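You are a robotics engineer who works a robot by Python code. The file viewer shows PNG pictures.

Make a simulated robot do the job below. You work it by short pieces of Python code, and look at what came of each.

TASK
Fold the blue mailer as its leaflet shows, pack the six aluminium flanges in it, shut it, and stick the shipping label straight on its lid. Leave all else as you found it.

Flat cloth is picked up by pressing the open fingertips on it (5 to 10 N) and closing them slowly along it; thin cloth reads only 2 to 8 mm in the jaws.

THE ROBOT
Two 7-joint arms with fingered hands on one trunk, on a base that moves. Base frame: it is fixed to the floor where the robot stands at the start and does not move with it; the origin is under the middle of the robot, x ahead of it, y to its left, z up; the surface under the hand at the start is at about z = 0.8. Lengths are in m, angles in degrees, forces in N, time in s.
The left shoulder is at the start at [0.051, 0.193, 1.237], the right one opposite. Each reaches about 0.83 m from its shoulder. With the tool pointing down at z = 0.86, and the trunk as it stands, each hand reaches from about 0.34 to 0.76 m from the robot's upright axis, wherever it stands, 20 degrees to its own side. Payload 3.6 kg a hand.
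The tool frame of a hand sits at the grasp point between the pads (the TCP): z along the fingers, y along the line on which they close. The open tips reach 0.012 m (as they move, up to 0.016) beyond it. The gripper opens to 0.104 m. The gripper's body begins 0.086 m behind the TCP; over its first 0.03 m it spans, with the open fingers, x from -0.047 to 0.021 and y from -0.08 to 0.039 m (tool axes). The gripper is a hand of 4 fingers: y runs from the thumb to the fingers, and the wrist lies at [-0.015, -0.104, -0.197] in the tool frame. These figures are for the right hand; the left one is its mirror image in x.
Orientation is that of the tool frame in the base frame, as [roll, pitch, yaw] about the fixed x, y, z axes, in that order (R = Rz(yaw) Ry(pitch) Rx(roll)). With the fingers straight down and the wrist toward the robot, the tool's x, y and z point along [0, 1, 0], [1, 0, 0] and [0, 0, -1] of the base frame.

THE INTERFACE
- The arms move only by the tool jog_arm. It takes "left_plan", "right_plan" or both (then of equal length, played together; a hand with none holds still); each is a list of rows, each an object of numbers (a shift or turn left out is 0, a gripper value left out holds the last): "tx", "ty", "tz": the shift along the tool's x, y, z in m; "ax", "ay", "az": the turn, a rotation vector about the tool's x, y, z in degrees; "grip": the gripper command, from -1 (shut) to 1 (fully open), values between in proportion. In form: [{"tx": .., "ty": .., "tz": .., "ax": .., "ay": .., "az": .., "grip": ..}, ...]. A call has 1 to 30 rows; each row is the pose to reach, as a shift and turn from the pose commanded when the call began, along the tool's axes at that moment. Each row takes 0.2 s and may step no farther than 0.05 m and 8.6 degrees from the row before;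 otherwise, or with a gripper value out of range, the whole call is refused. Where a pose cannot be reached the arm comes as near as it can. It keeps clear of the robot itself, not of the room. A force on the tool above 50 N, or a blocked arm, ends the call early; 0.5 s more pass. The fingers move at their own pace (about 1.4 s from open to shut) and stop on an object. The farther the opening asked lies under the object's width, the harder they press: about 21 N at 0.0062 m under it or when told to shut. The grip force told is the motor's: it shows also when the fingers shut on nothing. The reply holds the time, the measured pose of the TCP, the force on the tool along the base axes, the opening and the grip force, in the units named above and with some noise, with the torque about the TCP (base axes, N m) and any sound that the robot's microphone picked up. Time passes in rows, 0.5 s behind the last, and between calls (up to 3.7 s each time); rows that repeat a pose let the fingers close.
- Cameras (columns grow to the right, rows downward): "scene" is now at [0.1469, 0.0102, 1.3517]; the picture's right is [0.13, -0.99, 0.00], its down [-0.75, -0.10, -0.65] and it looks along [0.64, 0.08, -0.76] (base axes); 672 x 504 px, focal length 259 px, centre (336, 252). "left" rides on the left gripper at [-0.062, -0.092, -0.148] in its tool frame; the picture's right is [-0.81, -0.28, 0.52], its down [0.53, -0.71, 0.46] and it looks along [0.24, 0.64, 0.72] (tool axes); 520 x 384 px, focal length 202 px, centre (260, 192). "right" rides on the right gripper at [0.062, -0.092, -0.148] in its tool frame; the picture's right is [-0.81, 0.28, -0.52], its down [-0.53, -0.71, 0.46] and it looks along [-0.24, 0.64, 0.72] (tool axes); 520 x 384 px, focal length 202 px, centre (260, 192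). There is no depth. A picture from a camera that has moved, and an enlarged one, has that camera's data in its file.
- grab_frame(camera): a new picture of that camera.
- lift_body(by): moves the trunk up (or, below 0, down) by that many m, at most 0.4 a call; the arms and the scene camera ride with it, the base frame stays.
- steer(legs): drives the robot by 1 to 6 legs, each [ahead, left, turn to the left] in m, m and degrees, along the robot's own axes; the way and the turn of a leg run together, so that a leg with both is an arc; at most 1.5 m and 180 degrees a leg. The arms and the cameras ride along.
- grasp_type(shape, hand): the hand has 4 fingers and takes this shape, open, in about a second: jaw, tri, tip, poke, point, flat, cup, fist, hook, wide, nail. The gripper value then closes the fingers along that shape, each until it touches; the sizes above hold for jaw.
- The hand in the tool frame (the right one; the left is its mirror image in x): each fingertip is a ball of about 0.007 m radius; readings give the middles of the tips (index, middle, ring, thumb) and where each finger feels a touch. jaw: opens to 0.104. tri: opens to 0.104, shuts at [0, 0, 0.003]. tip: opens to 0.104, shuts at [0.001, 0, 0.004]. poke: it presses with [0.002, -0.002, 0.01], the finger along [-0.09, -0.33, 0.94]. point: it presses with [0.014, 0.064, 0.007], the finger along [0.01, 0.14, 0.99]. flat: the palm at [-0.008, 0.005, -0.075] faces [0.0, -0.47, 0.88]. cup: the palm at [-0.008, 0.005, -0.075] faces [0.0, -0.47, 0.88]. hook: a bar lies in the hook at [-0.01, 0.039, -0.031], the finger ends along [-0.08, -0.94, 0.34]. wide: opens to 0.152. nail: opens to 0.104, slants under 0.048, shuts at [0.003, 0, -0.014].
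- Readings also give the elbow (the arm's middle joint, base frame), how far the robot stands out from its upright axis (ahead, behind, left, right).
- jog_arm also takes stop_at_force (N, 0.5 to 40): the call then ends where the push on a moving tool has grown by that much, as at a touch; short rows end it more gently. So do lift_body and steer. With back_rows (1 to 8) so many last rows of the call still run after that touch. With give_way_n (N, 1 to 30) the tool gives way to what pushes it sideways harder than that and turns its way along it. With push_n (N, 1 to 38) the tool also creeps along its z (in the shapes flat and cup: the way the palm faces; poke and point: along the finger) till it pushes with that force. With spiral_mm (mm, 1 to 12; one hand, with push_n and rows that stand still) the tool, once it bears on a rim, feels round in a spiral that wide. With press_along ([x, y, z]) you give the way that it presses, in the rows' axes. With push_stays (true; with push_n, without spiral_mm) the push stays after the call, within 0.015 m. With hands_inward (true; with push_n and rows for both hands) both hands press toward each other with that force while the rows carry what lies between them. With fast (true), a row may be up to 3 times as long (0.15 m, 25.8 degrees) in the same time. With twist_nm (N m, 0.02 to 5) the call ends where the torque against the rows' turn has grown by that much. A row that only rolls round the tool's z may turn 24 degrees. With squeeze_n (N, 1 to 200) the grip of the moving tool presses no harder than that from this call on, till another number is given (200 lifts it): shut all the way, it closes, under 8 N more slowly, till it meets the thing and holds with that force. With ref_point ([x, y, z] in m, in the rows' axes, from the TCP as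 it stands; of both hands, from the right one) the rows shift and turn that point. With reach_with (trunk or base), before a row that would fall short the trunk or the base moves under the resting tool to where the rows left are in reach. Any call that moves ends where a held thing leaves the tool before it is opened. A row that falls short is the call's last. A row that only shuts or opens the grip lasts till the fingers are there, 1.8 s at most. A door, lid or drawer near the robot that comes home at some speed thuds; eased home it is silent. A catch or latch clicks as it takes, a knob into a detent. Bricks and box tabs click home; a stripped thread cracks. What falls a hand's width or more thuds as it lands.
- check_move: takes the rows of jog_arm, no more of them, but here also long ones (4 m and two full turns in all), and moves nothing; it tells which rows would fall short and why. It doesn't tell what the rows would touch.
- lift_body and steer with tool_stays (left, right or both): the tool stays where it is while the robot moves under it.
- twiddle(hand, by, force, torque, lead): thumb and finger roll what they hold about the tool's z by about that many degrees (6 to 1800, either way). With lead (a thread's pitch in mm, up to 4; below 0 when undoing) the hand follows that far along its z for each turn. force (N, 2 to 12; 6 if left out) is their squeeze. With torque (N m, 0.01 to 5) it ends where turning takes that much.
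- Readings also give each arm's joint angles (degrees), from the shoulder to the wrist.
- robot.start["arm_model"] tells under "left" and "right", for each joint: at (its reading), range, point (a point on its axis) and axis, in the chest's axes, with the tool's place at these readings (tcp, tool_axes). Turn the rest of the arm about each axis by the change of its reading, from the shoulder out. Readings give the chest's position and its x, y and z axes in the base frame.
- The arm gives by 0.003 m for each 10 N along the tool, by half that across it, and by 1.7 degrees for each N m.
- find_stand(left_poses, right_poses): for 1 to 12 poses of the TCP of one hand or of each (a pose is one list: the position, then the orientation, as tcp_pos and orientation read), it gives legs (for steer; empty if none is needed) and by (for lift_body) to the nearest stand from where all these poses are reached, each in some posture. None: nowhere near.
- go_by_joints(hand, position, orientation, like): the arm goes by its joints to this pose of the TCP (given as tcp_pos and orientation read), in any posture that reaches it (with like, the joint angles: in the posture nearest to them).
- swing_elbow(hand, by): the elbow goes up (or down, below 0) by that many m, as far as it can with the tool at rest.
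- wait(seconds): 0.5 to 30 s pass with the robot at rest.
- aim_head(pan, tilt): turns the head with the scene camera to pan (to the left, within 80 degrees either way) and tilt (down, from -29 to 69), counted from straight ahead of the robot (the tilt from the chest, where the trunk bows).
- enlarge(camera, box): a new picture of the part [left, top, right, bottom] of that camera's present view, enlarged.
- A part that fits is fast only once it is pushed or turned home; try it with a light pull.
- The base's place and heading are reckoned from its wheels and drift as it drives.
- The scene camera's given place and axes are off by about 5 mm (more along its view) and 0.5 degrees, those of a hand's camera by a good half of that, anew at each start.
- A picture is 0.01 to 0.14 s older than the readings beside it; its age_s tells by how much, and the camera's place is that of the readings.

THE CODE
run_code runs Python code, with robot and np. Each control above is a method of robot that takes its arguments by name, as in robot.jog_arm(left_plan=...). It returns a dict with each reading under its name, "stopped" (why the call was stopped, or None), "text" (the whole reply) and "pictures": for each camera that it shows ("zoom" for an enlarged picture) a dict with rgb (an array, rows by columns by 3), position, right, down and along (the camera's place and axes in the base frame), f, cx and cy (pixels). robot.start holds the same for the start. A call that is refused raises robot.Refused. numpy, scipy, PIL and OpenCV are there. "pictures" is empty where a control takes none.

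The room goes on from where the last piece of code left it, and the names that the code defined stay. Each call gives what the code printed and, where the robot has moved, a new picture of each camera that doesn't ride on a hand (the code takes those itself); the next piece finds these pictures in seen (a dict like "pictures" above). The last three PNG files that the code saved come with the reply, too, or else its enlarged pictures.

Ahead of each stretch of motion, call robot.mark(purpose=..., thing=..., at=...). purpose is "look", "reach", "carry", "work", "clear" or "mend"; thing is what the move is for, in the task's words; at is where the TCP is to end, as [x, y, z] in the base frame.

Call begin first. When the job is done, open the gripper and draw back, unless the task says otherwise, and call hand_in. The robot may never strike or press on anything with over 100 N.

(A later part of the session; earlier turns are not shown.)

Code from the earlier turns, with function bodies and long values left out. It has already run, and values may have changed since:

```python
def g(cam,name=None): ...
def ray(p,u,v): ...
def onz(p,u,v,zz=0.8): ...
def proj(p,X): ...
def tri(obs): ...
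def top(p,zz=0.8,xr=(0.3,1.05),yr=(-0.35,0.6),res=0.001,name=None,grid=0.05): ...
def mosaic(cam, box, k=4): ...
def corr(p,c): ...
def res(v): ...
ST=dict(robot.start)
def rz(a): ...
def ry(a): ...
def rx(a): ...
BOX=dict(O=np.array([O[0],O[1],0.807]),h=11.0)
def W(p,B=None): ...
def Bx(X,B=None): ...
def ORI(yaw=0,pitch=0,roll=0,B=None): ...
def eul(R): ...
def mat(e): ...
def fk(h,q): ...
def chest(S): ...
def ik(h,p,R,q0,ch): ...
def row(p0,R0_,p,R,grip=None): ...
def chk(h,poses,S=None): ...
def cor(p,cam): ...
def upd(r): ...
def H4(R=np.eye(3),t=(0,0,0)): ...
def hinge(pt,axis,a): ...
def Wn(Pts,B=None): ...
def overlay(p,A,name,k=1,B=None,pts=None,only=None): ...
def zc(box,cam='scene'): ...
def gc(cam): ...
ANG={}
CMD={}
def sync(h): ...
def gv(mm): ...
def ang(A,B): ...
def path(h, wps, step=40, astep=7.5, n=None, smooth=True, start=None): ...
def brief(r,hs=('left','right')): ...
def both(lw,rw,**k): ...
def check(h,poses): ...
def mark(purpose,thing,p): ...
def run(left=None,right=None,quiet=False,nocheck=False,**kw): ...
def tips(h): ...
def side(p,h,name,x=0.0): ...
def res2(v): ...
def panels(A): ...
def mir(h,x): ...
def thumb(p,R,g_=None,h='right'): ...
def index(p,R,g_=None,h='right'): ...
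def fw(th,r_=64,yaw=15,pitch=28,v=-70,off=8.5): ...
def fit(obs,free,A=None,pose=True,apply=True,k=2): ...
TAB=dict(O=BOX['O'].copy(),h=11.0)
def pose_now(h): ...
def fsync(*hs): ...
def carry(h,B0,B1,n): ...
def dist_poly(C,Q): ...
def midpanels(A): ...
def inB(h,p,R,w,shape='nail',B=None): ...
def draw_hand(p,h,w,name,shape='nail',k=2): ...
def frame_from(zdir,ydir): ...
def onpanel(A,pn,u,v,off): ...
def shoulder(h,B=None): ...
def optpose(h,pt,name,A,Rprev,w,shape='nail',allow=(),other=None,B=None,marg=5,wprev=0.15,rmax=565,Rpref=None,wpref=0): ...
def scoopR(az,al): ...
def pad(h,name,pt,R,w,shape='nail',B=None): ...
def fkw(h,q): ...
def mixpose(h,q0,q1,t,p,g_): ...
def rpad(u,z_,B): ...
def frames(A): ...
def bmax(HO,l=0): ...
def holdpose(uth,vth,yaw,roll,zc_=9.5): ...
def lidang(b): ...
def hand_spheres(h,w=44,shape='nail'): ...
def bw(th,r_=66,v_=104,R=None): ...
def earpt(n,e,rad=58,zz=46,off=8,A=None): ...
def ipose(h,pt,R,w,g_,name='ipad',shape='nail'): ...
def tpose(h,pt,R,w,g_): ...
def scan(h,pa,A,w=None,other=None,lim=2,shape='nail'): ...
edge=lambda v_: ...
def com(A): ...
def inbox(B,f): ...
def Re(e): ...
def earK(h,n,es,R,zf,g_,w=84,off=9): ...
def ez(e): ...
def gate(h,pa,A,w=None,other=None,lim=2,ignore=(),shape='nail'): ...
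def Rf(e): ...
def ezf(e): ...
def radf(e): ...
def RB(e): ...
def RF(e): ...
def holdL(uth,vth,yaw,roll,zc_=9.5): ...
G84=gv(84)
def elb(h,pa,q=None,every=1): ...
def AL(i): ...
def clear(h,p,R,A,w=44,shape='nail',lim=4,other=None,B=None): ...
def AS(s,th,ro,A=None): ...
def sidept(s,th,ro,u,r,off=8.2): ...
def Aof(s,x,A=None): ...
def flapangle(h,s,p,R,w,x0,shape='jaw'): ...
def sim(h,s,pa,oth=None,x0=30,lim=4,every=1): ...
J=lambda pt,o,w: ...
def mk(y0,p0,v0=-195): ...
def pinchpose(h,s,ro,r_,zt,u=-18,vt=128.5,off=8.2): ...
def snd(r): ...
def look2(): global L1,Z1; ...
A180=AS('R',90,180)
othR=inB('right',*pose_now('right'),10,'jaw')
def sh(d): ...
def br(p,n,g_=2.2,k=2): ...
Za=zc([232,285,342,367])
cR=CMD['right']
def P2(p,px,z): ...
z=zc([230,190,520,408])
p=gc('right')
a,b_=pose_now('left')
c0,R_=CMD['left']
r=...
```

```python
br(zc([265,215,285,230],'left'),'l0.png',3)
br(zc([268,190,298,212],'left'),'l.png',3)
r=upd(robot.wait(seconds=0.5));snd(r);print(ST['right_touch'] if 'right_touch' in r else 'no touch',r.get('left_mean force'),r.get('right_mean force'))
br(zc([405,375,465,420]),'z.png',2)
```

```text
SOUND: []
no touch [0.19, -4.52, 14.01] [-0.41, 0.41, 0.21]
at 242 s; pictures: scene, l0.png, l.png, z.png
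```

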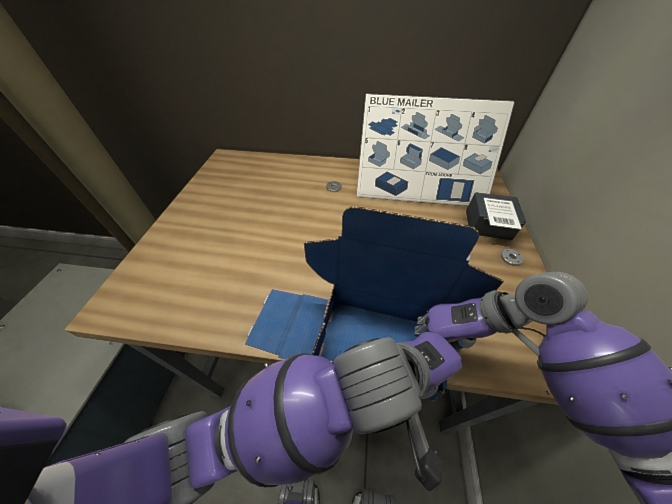

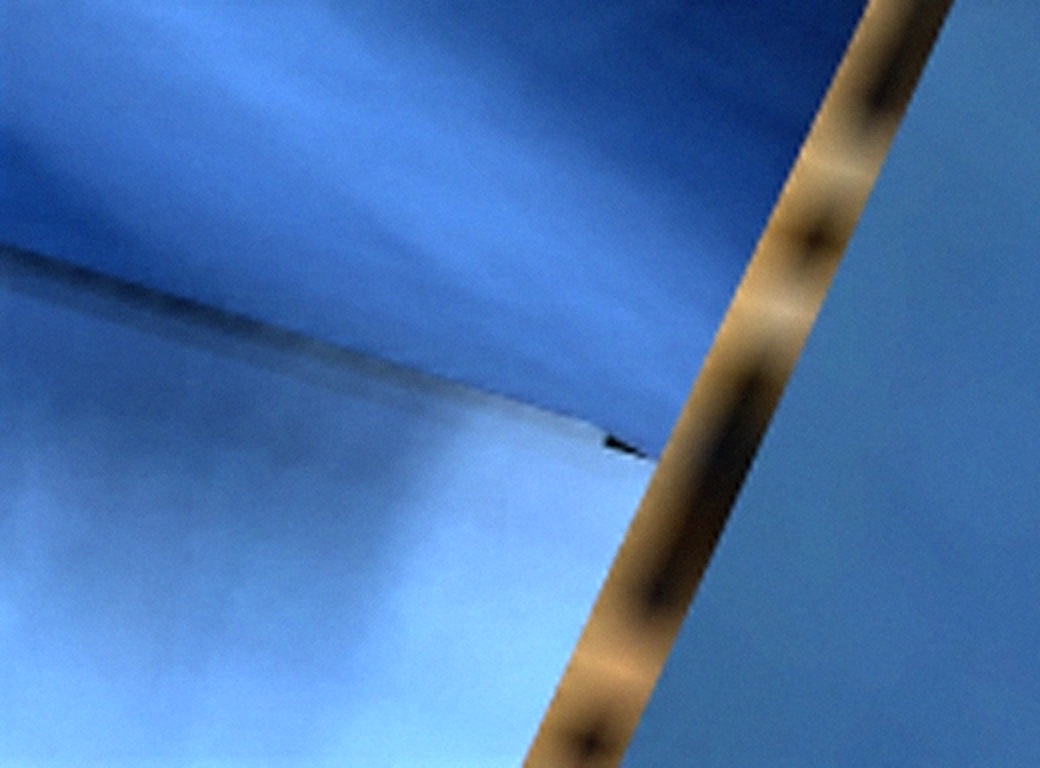

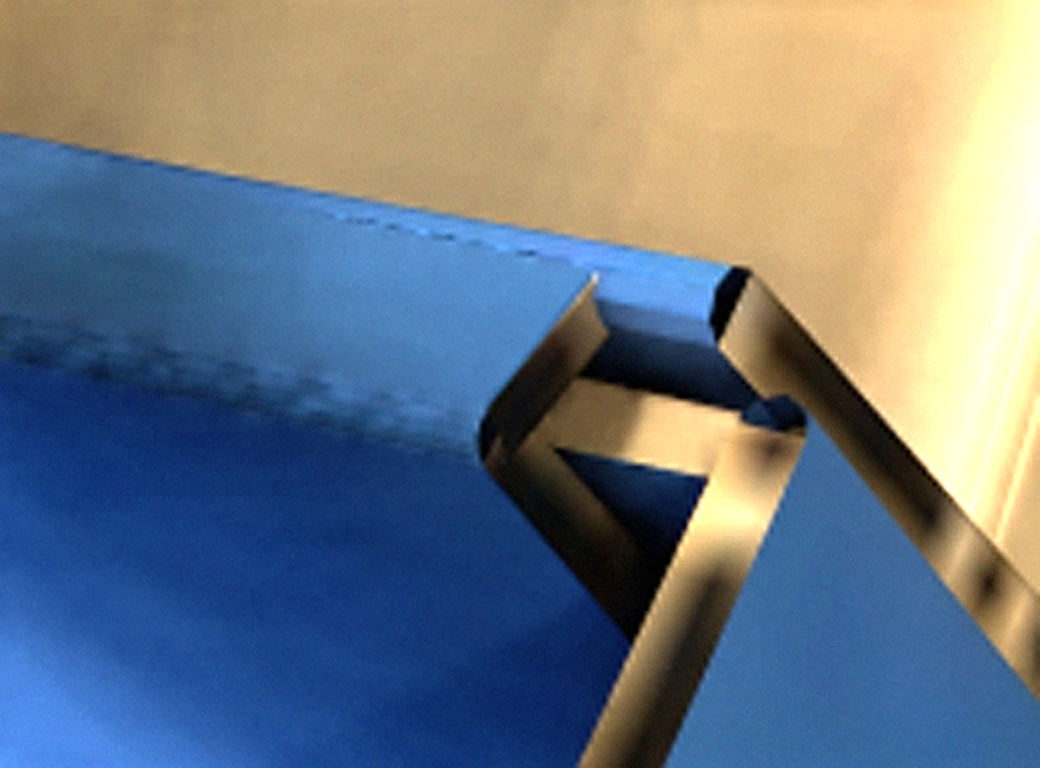

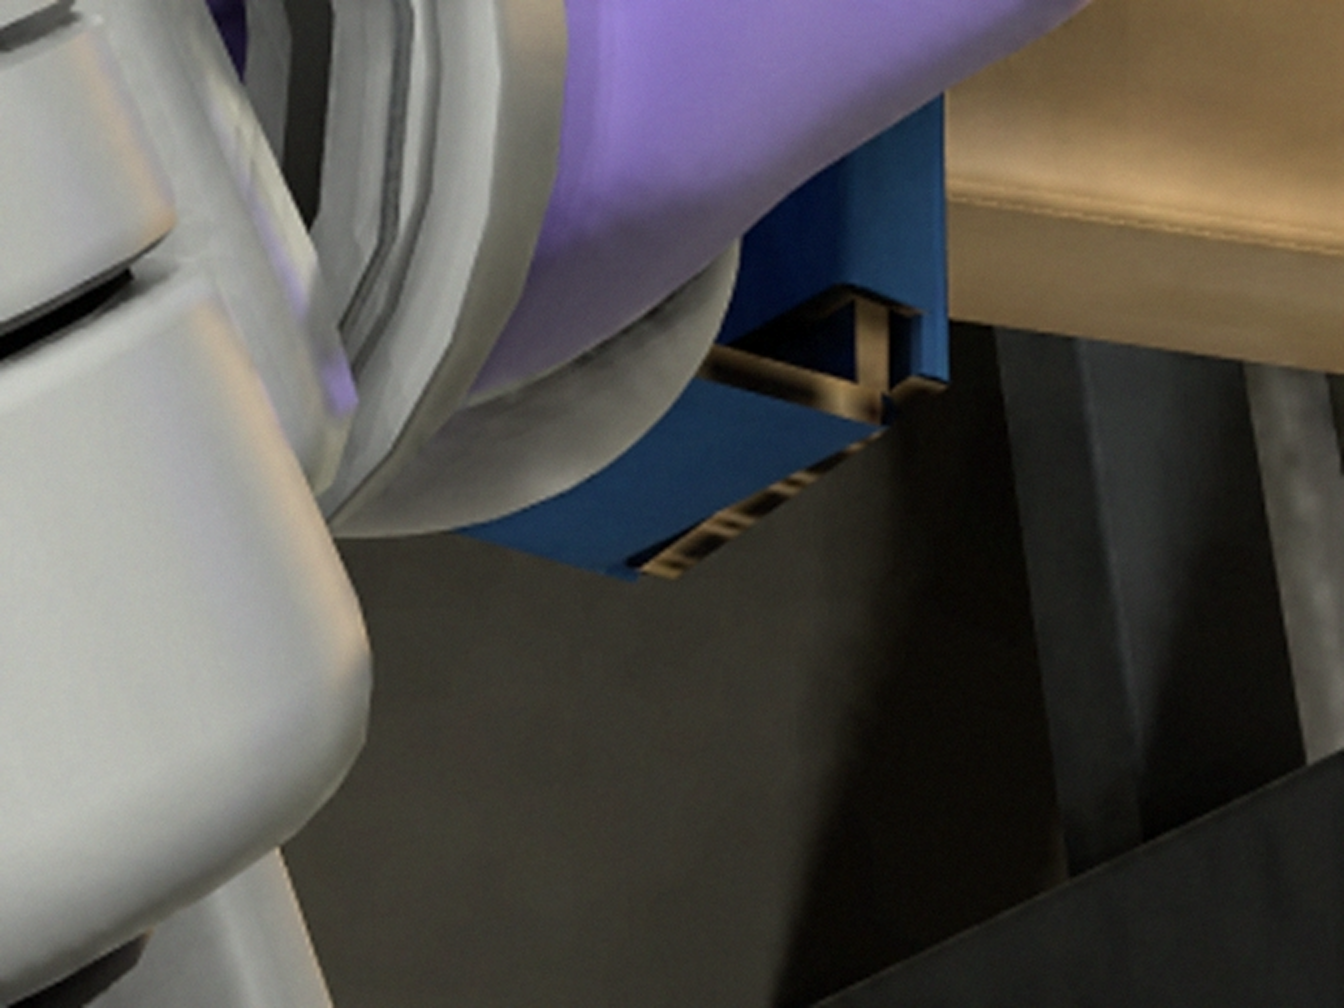

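```python
c0,R_=CMD['left']
r=run(left=[(sh((0,0,0)),R_,G84)]*4,push_n=34,push_stays=True);snd(r)
print(Bx(tips('left')).round(1),Bx(tips('right')).round(1),ST['right_contact_force'])
br(zc([235,180,305,232],'left'),'l.png',3);br(zc([160,120,280,210],'right'),'r.png');br(zc([262,215,282,230],'left'),'l0.png',3)
```

```text
> left joints allow a turn about the tool's z of: [170.0, -30.0]
  > stops so far: 1
left B [-71.  -74.2  78.9] F [-3.4 -1.1 30.7] w 0.0847 gf 0.0 err [-0.8  0.2  9.2] 0.0 elb [-254.  256.  131.] {'mean force': [-2.14, -2.99, 26.52], 'touch': [[0.0058, 0.0535, 0.0078], None, None, None]}
SOUND: []
[[ -34.3 -108.9   81.7]
 [ -70.7  -61.4  125. ]
 [ -61.2  -47.4  133.8]
 [-105.8  -37.6   70.8]] [[   4.7  -99.1   25.6]
 [  23.3  -98.9   24.8]
 [  39.7  -99.    29.1]
 [  10.9 -132.8   28.7]] [-0.8, 0.2, 0.3]
at 243 s; pictures: scene, l.png, r.png, l0.png
```

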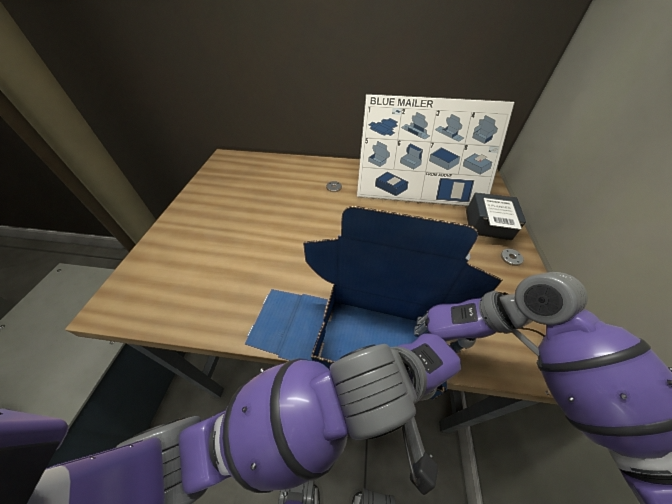

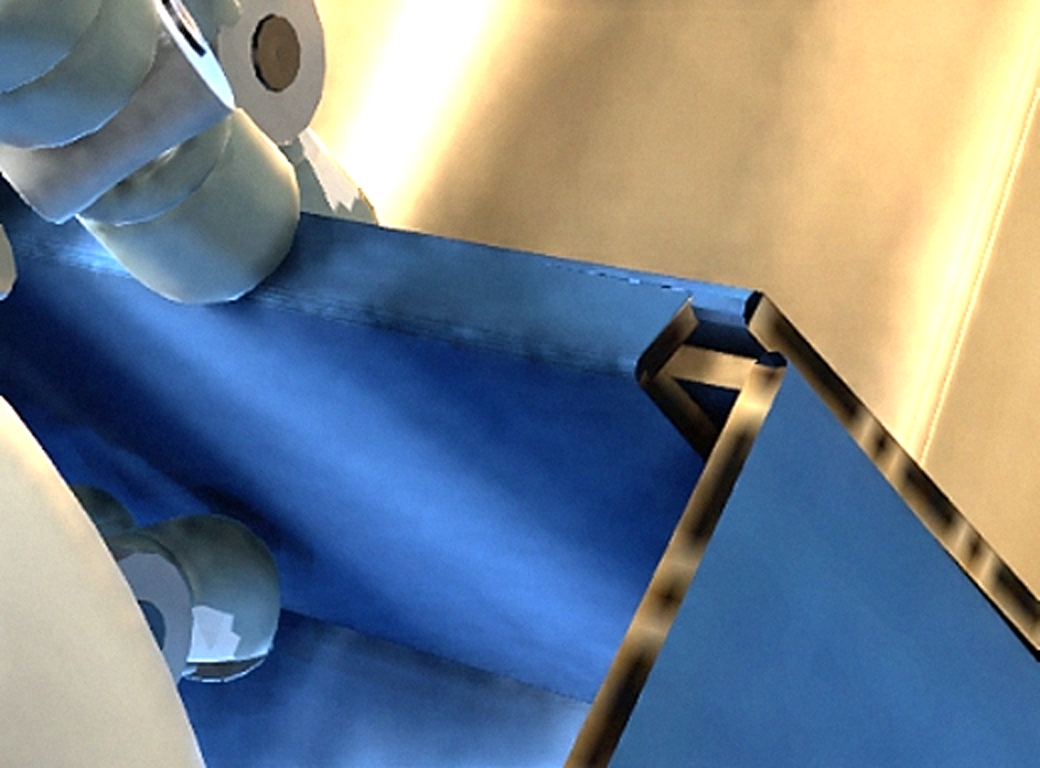

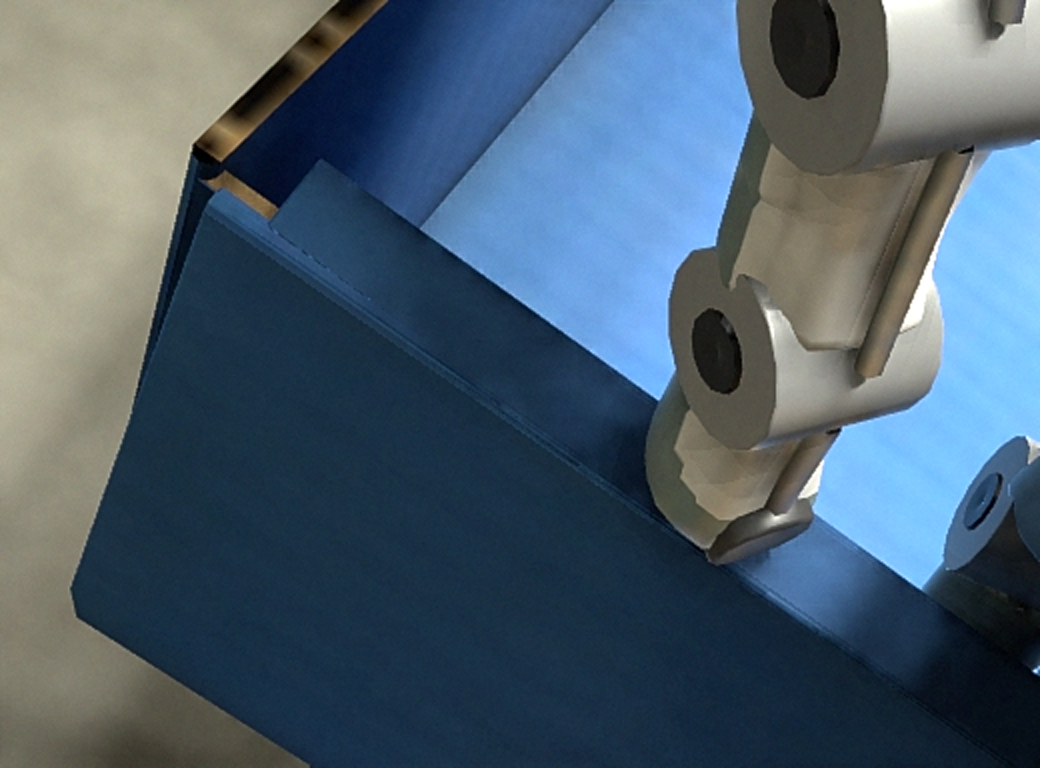

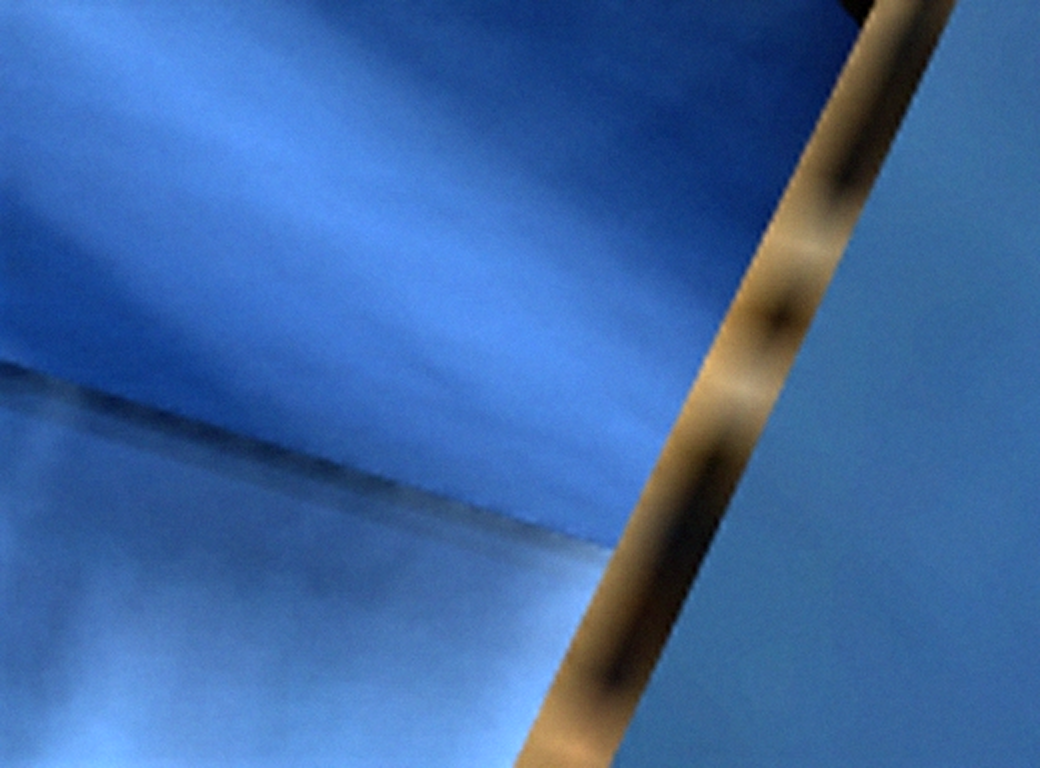

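```python
a,b_=pose_now('left');CMD['left']=[a-[0,0,.0095],b_];c0,R_=CMD['left']
r=run(left=[(sh((0,0,5)),R_,G84),(sh((0,0,11)),R_,G84),(sh((0,0,17)),R_,G84),(sh((0,1,23)),R_,G84),(sh((0,2,27)),R_,G84)]);snd(r)
fsync('left')
r=upd(robot.wait(seconds=0.5));snd(r);print(r.get('right_touch'),r.get('right_mean force'),Bx(tips('right')).round(1))
br(zc([235,180,305,232],'left'),'l.png',3);br(zc([160,120,280,210],'right'),'r.png')
```

```text
> left joints allow a turn about the tool's z of: [240.0, -40.0]
  > stops so far: 1
left B [-70.6 -70.5  88.2] F [1.2 0.3 0.6] w 0.0841 gf 0.1 err [-1.3  4.4 -9.1] 4.5 elb [-244.  245.  130.] {}
SOUND: []
SOUND: []
[[0.0061, 0.0098, 0.0053], None, None, None] [-0.2, 0.38, 0.24] [[   4.9  -99.4   26.8]
 [  23.6  -99.3   26. ]
 [  39.9  -99.3   30.3]
 [  11.1 -133.2   29.9]]
at 245 s; pictures: scene, l.png, r.png
```

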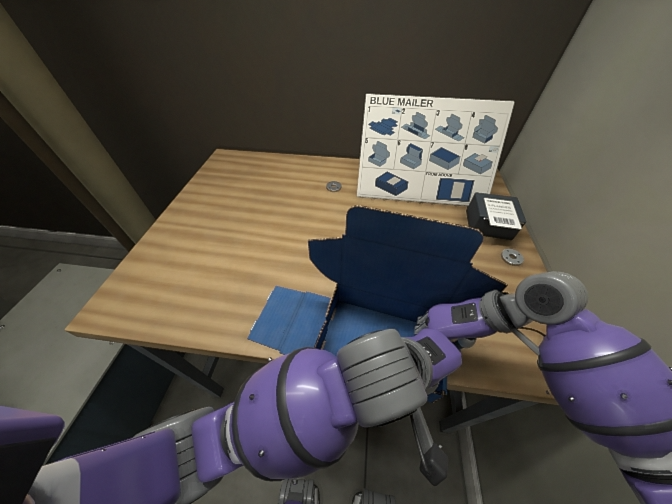

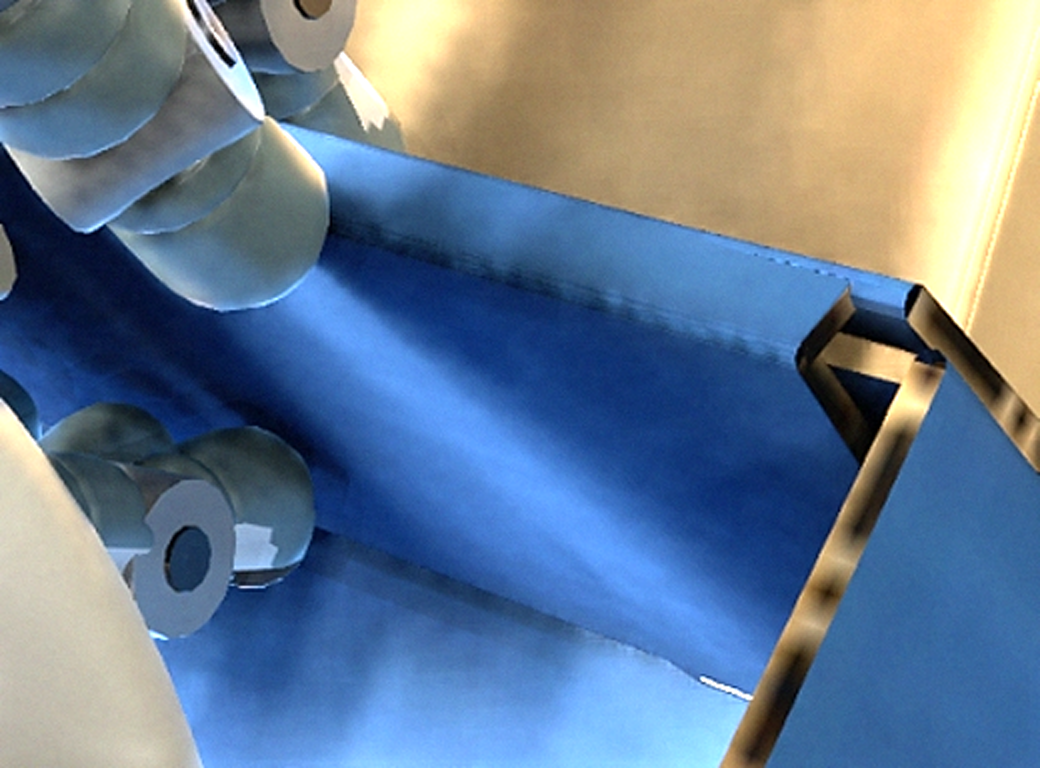

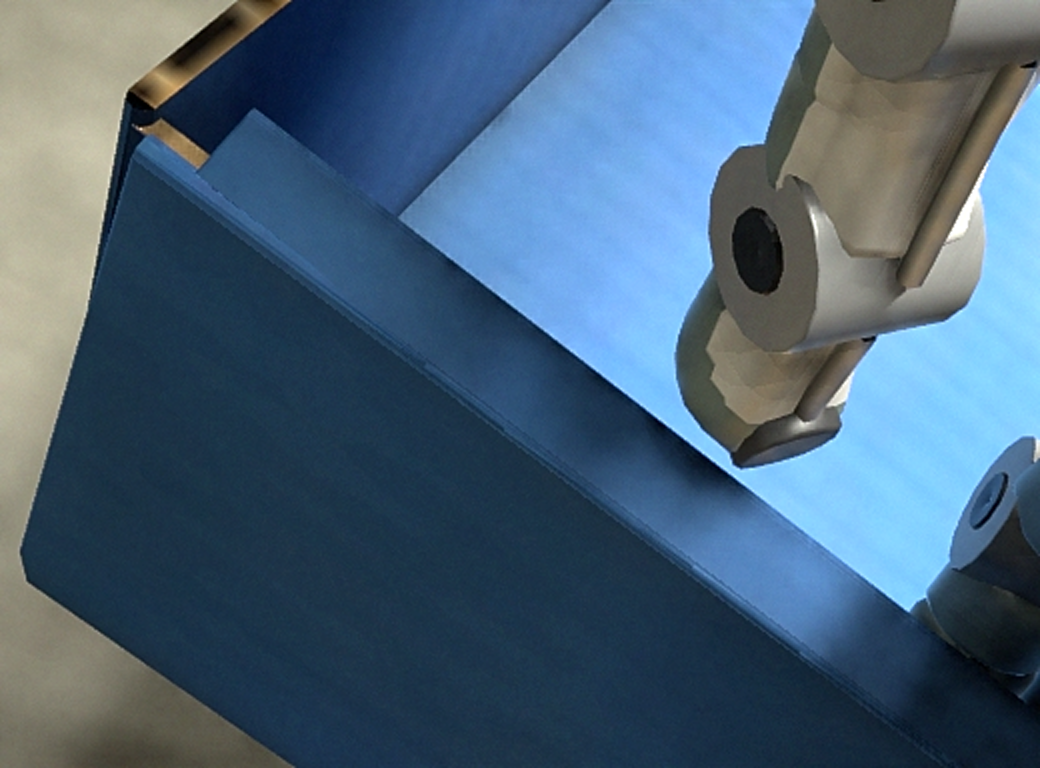

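```python
print([k for k in ST if 'soun' in k or 'hear' in k or 'click' in k])
ZZ=zc([230,190,520,408]);overlay(ZZ,None,'z.png',k=2)
Rz_=zc([150,110,390,290],'right');br(Rz_,'r.png',1.8)
Lz=zc([130,170,410,377],'left');br(Lz,'l.png',2)
```

```text
[]
at 245 s; pictures: z.png, r.png, l.png
```

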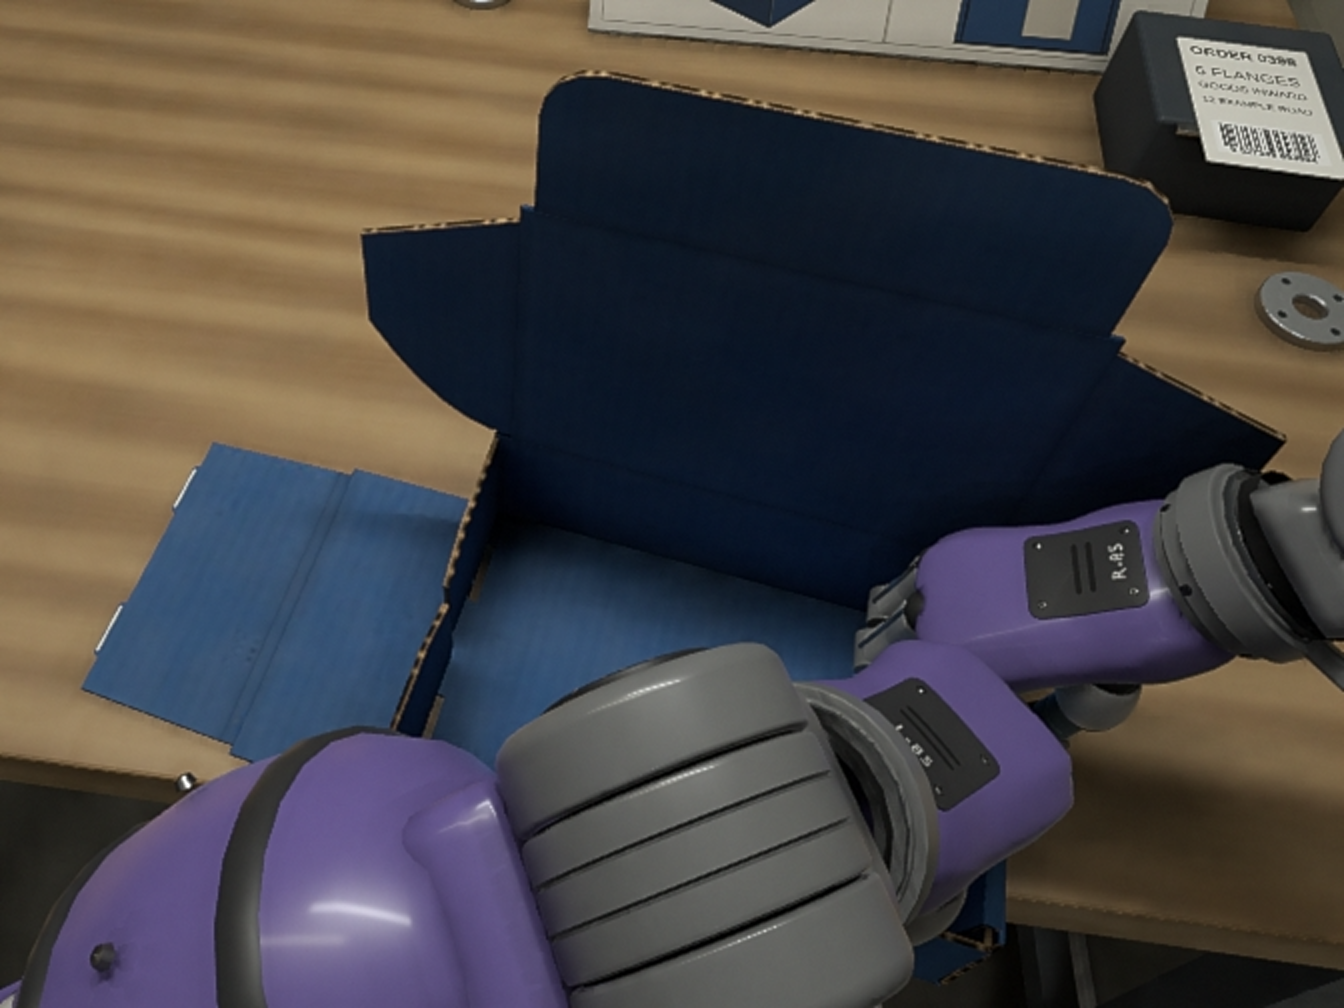

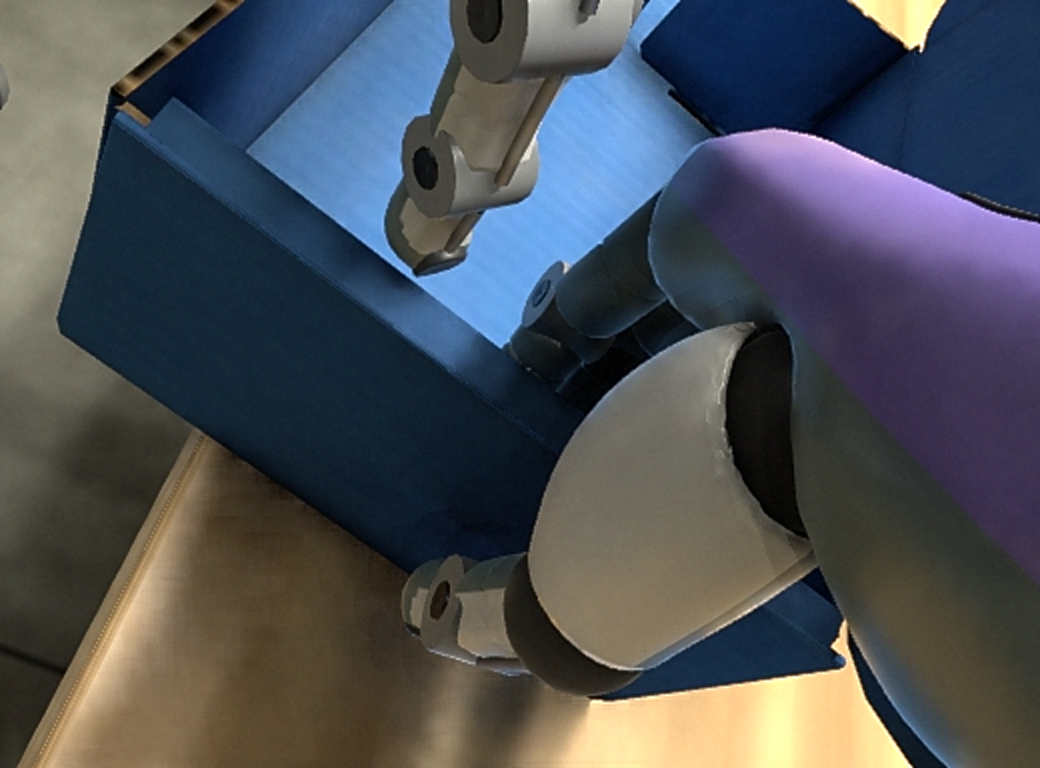

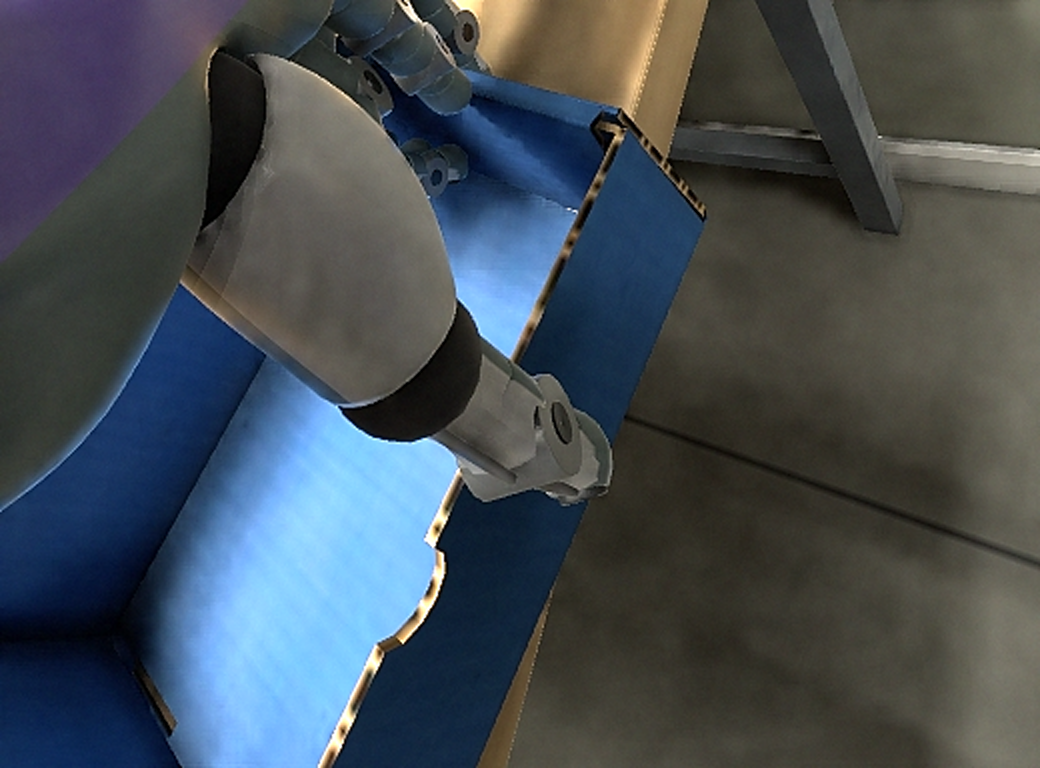

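```python
A=AS('R',90,175)
obs=[(ZZ,'iL',(70.3,271),(214,444)),(ZZ,'iL',(-70.3,271),(83,688)),(ZZ,'sL',(77,192.5),(357,470)),(ZZ,'sL',(-77,192.5),(230,753)),(ZZ,'f',(-77,-114),(941,982)),(ZZ,'f',(-150.5,-114),(989,947)),(ZZ,'sR',(-77,-192.5),(1001,944)),
(ZZ,'wR',(269.5,-171.5),(1285,438)),(ZZ,'wL',(269.5,171.5),(361,233)),(ZZ,'b',(151.5,114),(498,434)),
(Rz_,'sR',(-77,-116.7),(60,328)),(Rz_,'sR',(-77,-192.5),(120,112)),(Rz_,'f',(-150.5,-114),(117,95)),(Rz_,'sR',(77,-116.7),(591,698)),(Rz_,'sR',(77,-192.5),(842,660)),
(Lz,'sR',(-77,-116.7),(704,212)),(Lz,'sR',(-77,-192.5),(620,113)),(Lz,'f',(-150.5,-114),(621,128))]
B,a=fit(obs,['f','b','sR','wR','wL'],A=A,apply=False)
print(Bx(B['O'],TAB).round(1),[Bx(W(p,B),TAB).round() for p in((-77,117,0),(-77,-117,0),(-77,193,0))])
overlay(ZZ,a,'z.png',k=2,B=B)
```

```text
shift [ 6.2 -2.7  0. ] h 1.53 {'f': np.float64(87.6), 'b': np.float64(91.3), 'sR': np.float64(89.5), 'wR': np.float64(-5.7), 'wL': np.float64(-1.7)} res mm [ 0.3 -0.6 -0.2  0.6 -0.4 -0.1  0.6  0.4 -3.2 -0.7  0.9  0.3 -0.1 -0.7  0.7 -0.2  0.8  0.4  0.   0.1 -0.4 -0.3 -0.3  0.2 -0.6  1.6  0.7 -0.4 -0.1 -0.   1.2
  1.8 -1.  -0.6  0.5 -0.9]
[-63.5 -58.6   0. ] [array([-120.,   69.,    0.]), array([-159., -161.,    0.]), array([-108.,  144.,    0.])]
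at 245 s; pictures: z.png
```

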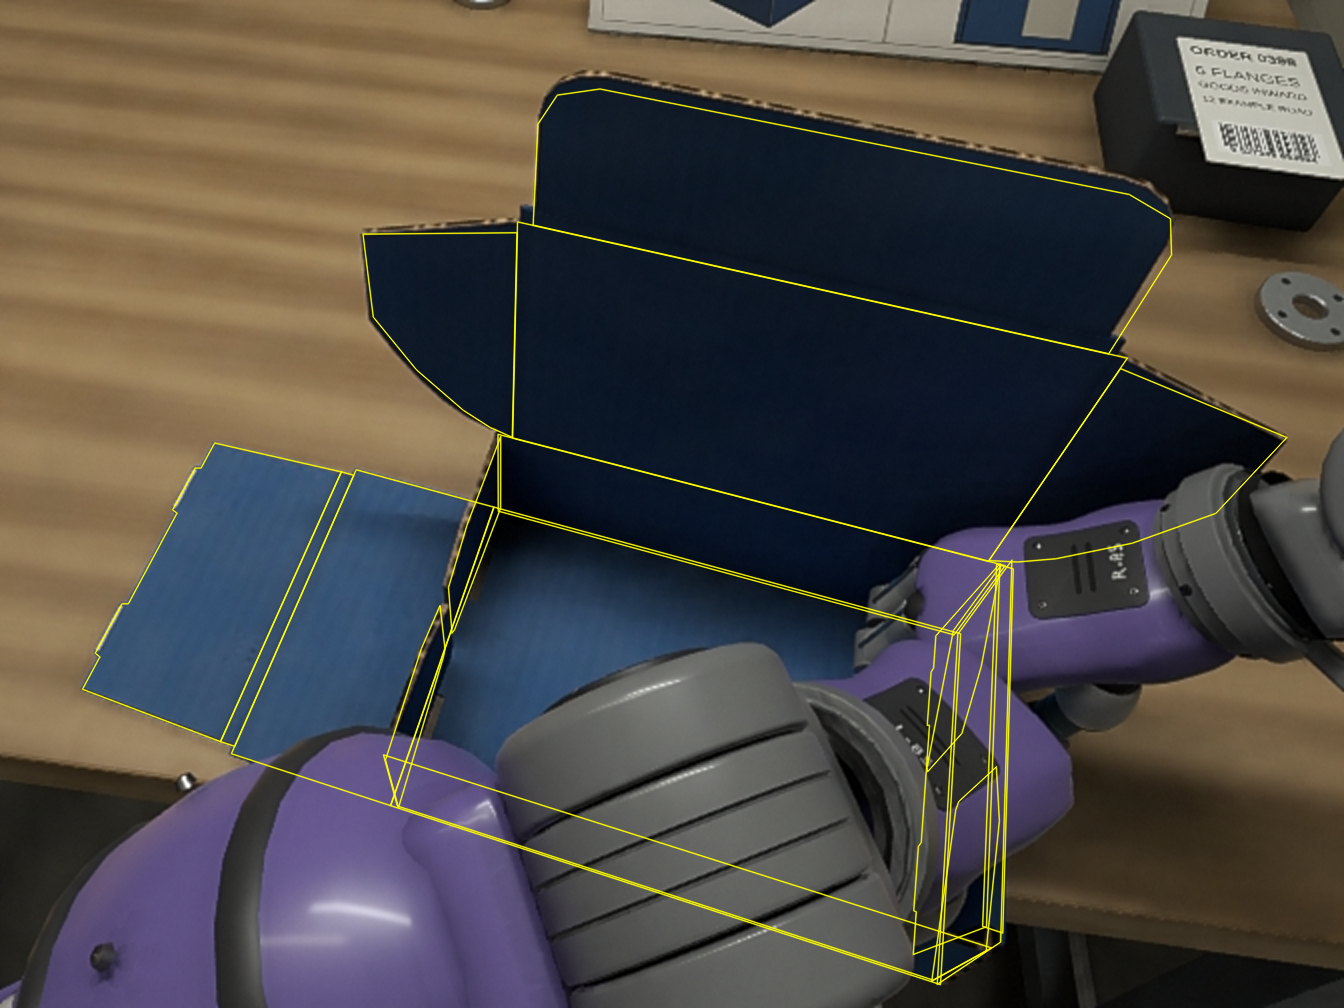

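```python
fsync('left');print(Bx(tips('left')).round())
RL=ORI(-42,10,0)
pl=path('left',[ipose('left',(-50,-103,93),ORI(-45,3,0),84,G84),ipose('left',(-95,-100,92),RL,84,G84),ipose('left',(-106,-98,75),RL,84,G84),ipose('left',(-102,-98,60),RL,84,G84)],step=18)
gate('left',pl,A180,84,other=othR,lim=3)
mark('mend','blue mailer front wall',pl[-1][0])
r=run(left=pl,right=[(cR[0],cR[1],gv(0))],squeeze_n=13);snd(r)
ZZ=zc([230,190,520,408]);overlay(ZZ,A180,'z.png',k=2)
Rz_=zc([100,90,340,270],'right');overlay(Rz_,A180,'r.png',k=2,pts=tips('left'),only=('f','sR','rR','iR'))
Lz=zc([130,130,410,337],'left');overlay(Lz,A180,'l.png',k=2,pts=tips('left'),only=('f','sR','rR','iR'))
```

```text
[[ -37. -105.   85.]
 [ -68.  -60.  135.]
 [ -58.  -47.  144.]
 [-106.  -34.   84.]]
  > left joints allow a turn about the tool's z of: [270.0, 0.0]
  > right joints allow a turn about the tool's z of: [90.0, -190.0]
  > stops so far: 1
left B [-138.6  -63.3   52.7] F [ 0.3 -0.3 -0.2] w 0.0851 gf 0.1 err [-1.   1.3 -2.8] 0.2 elb [-319.  295.  133.] {}
right B [  11.1 -116.    31.2] F [-0.  -0.4  0.6] w 0.0097 gf 12.9 err [-0.9 -1.5 -1.8] 0.2 elb [-228. -327.  176.] {'touch': [[0.0051, 0.0065, 0.0037], [-0.0098, 0.0054, 0.0038], [-0.0268, 0.0026, 0.0001], [0.0004, -0.0036, 0.0025]]}
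SOUND: []
at 247 s; pictures: scene, z.png, r.png, l.png
```

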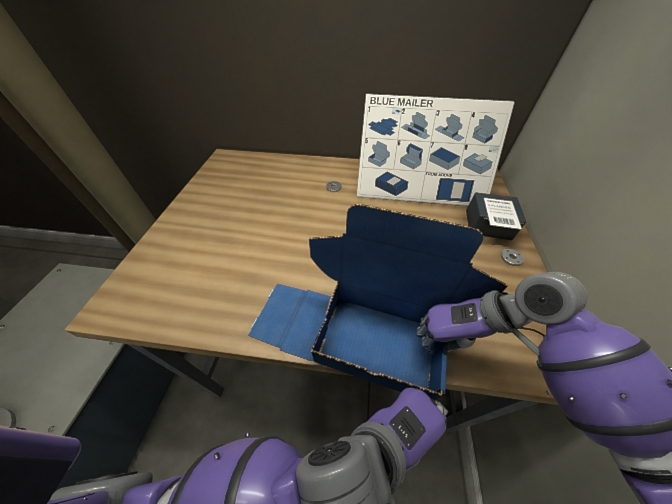

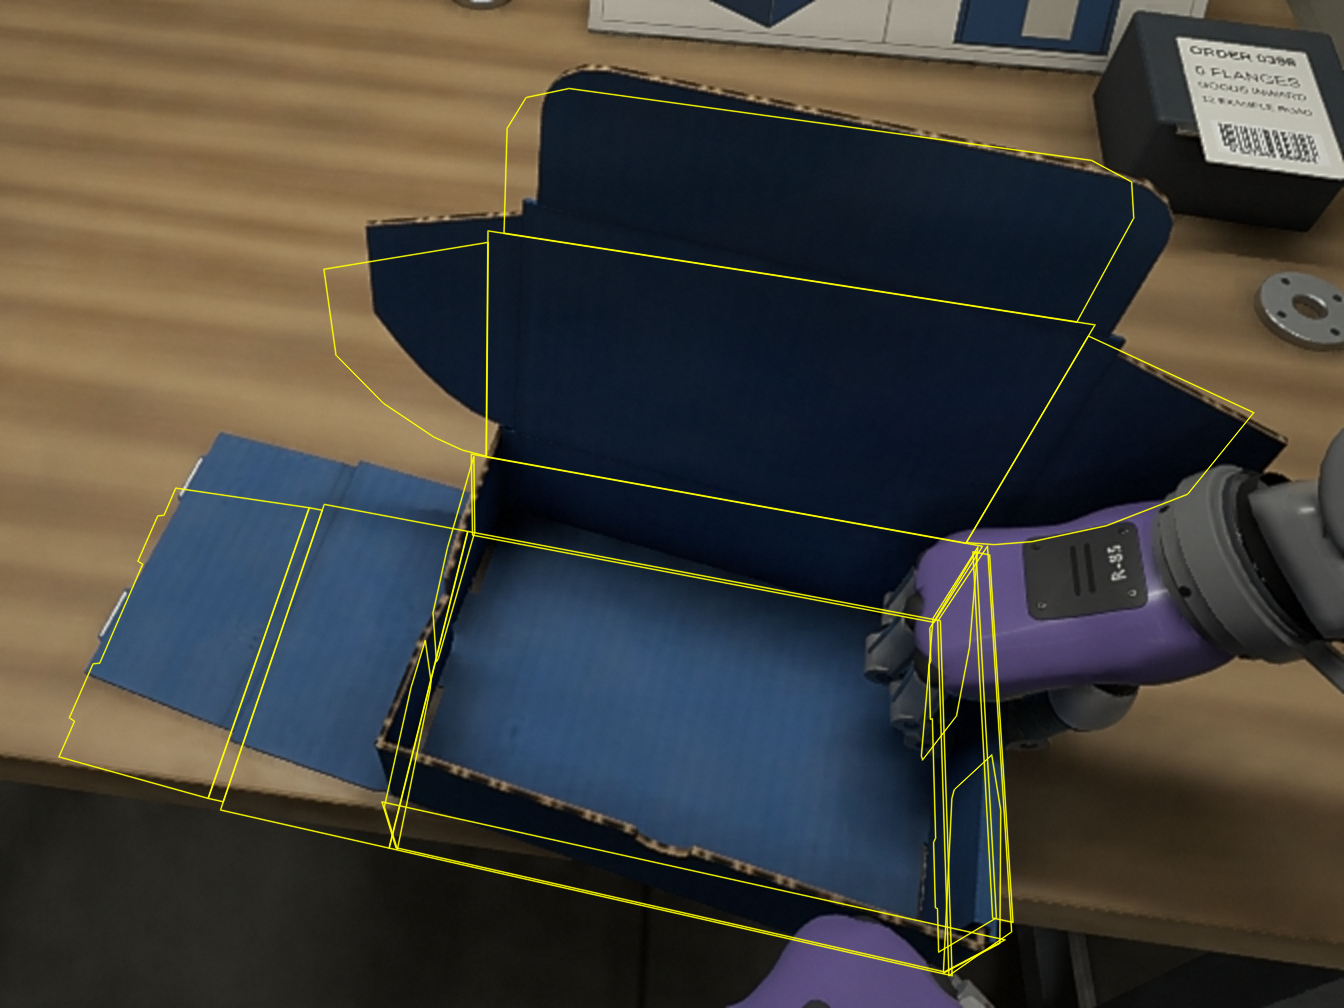

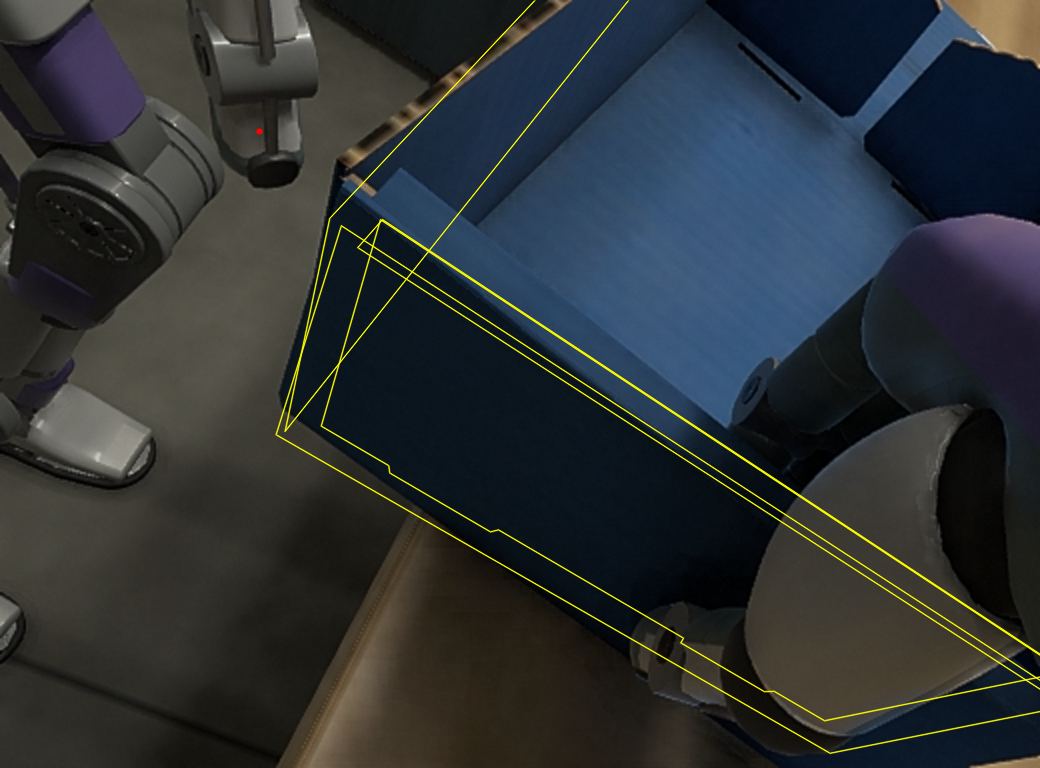

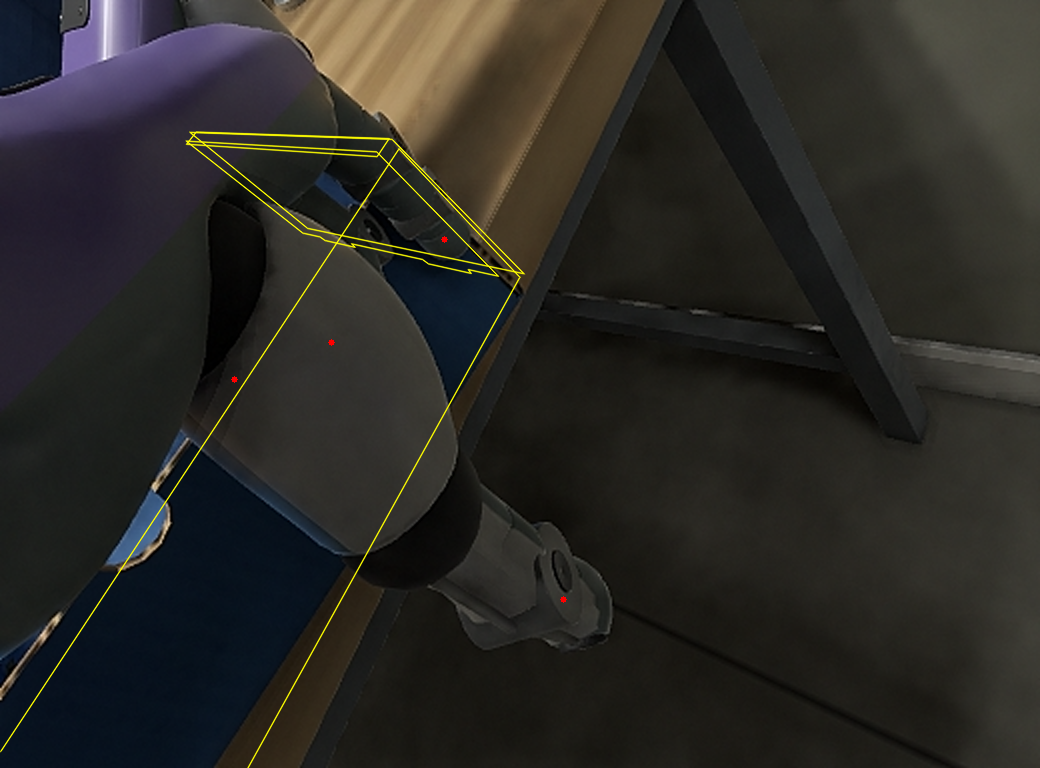

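```python
A=AS('R',90,180);A.update(wL=5,wR=2)
obs=[(ZZ,'iL',(70.3,271),(221,433)),(ZZ,'iL',(-70.3,271),(89,674)),(ZZ,'sL',(77,192.5),(362,462)),(ZZ,'sL',(-77,192.5),(235,741)),(ZZ,'f',(-150.5,114),(378,744)),(ZZ,'f',(-150.5,-114),(983,946)),(ZZ,'sR',(-77,-192.5),(996,944)),
(ZZ,'wR',(269.5,-171.5),(1286,441)),(ZZ,'wL',(269.5,171.5),(366,224)),(ZZ,'b',(151.5,114),(502,427)),
(Rz_,'sR',(-77,-116.7),(280,400)),(Rz_,'sR',(-77,-192.5),(346,181)),(Rz_,'f',(-150.5,-114),(342,163)),
(Lz,'sR',(-77,-116.7),(520,289))]
B,a=fit(obs,['f','b','sR'],A=A,apply=False);BOX.update(B);ANG.update(f=a['f'],b=a['b']);A180=AS('R',90,180)
print(Bx(tips('left')).round(),Bx(tips('right')).round())
br(zc([415,362,465,400]),'z.png',1.8)
```

```text
shift [ 8.3 -1.7  0. ] h 0.53 {'f': np.float64(87.1), 'b': np.float64(89.1), 'sR': np.float64(89.0)} res mm [-0.3 -0.1 -1.6  0.1 -0.9 -0.2 -1.5 -0.3  1.   0.1  0.1  0.3 -0.5 -1.4  0.7  0.7  1.1  0.7  0.3 -2.1 -0.   0.1 -1.   0.8 -1.2  1.7  0.8  1.3]
[[-100. -105.   57.]
 [-144.  -63.   98.]
 [-137.  -47.  107.]
 [-180.  -48.   41.]] [[   9. -104.   27.]
 [  25. -102.   27.]
 [  41. -103.   30.]
 [  15. -122.   30.]]
at 247 s; pictures: z.png
```

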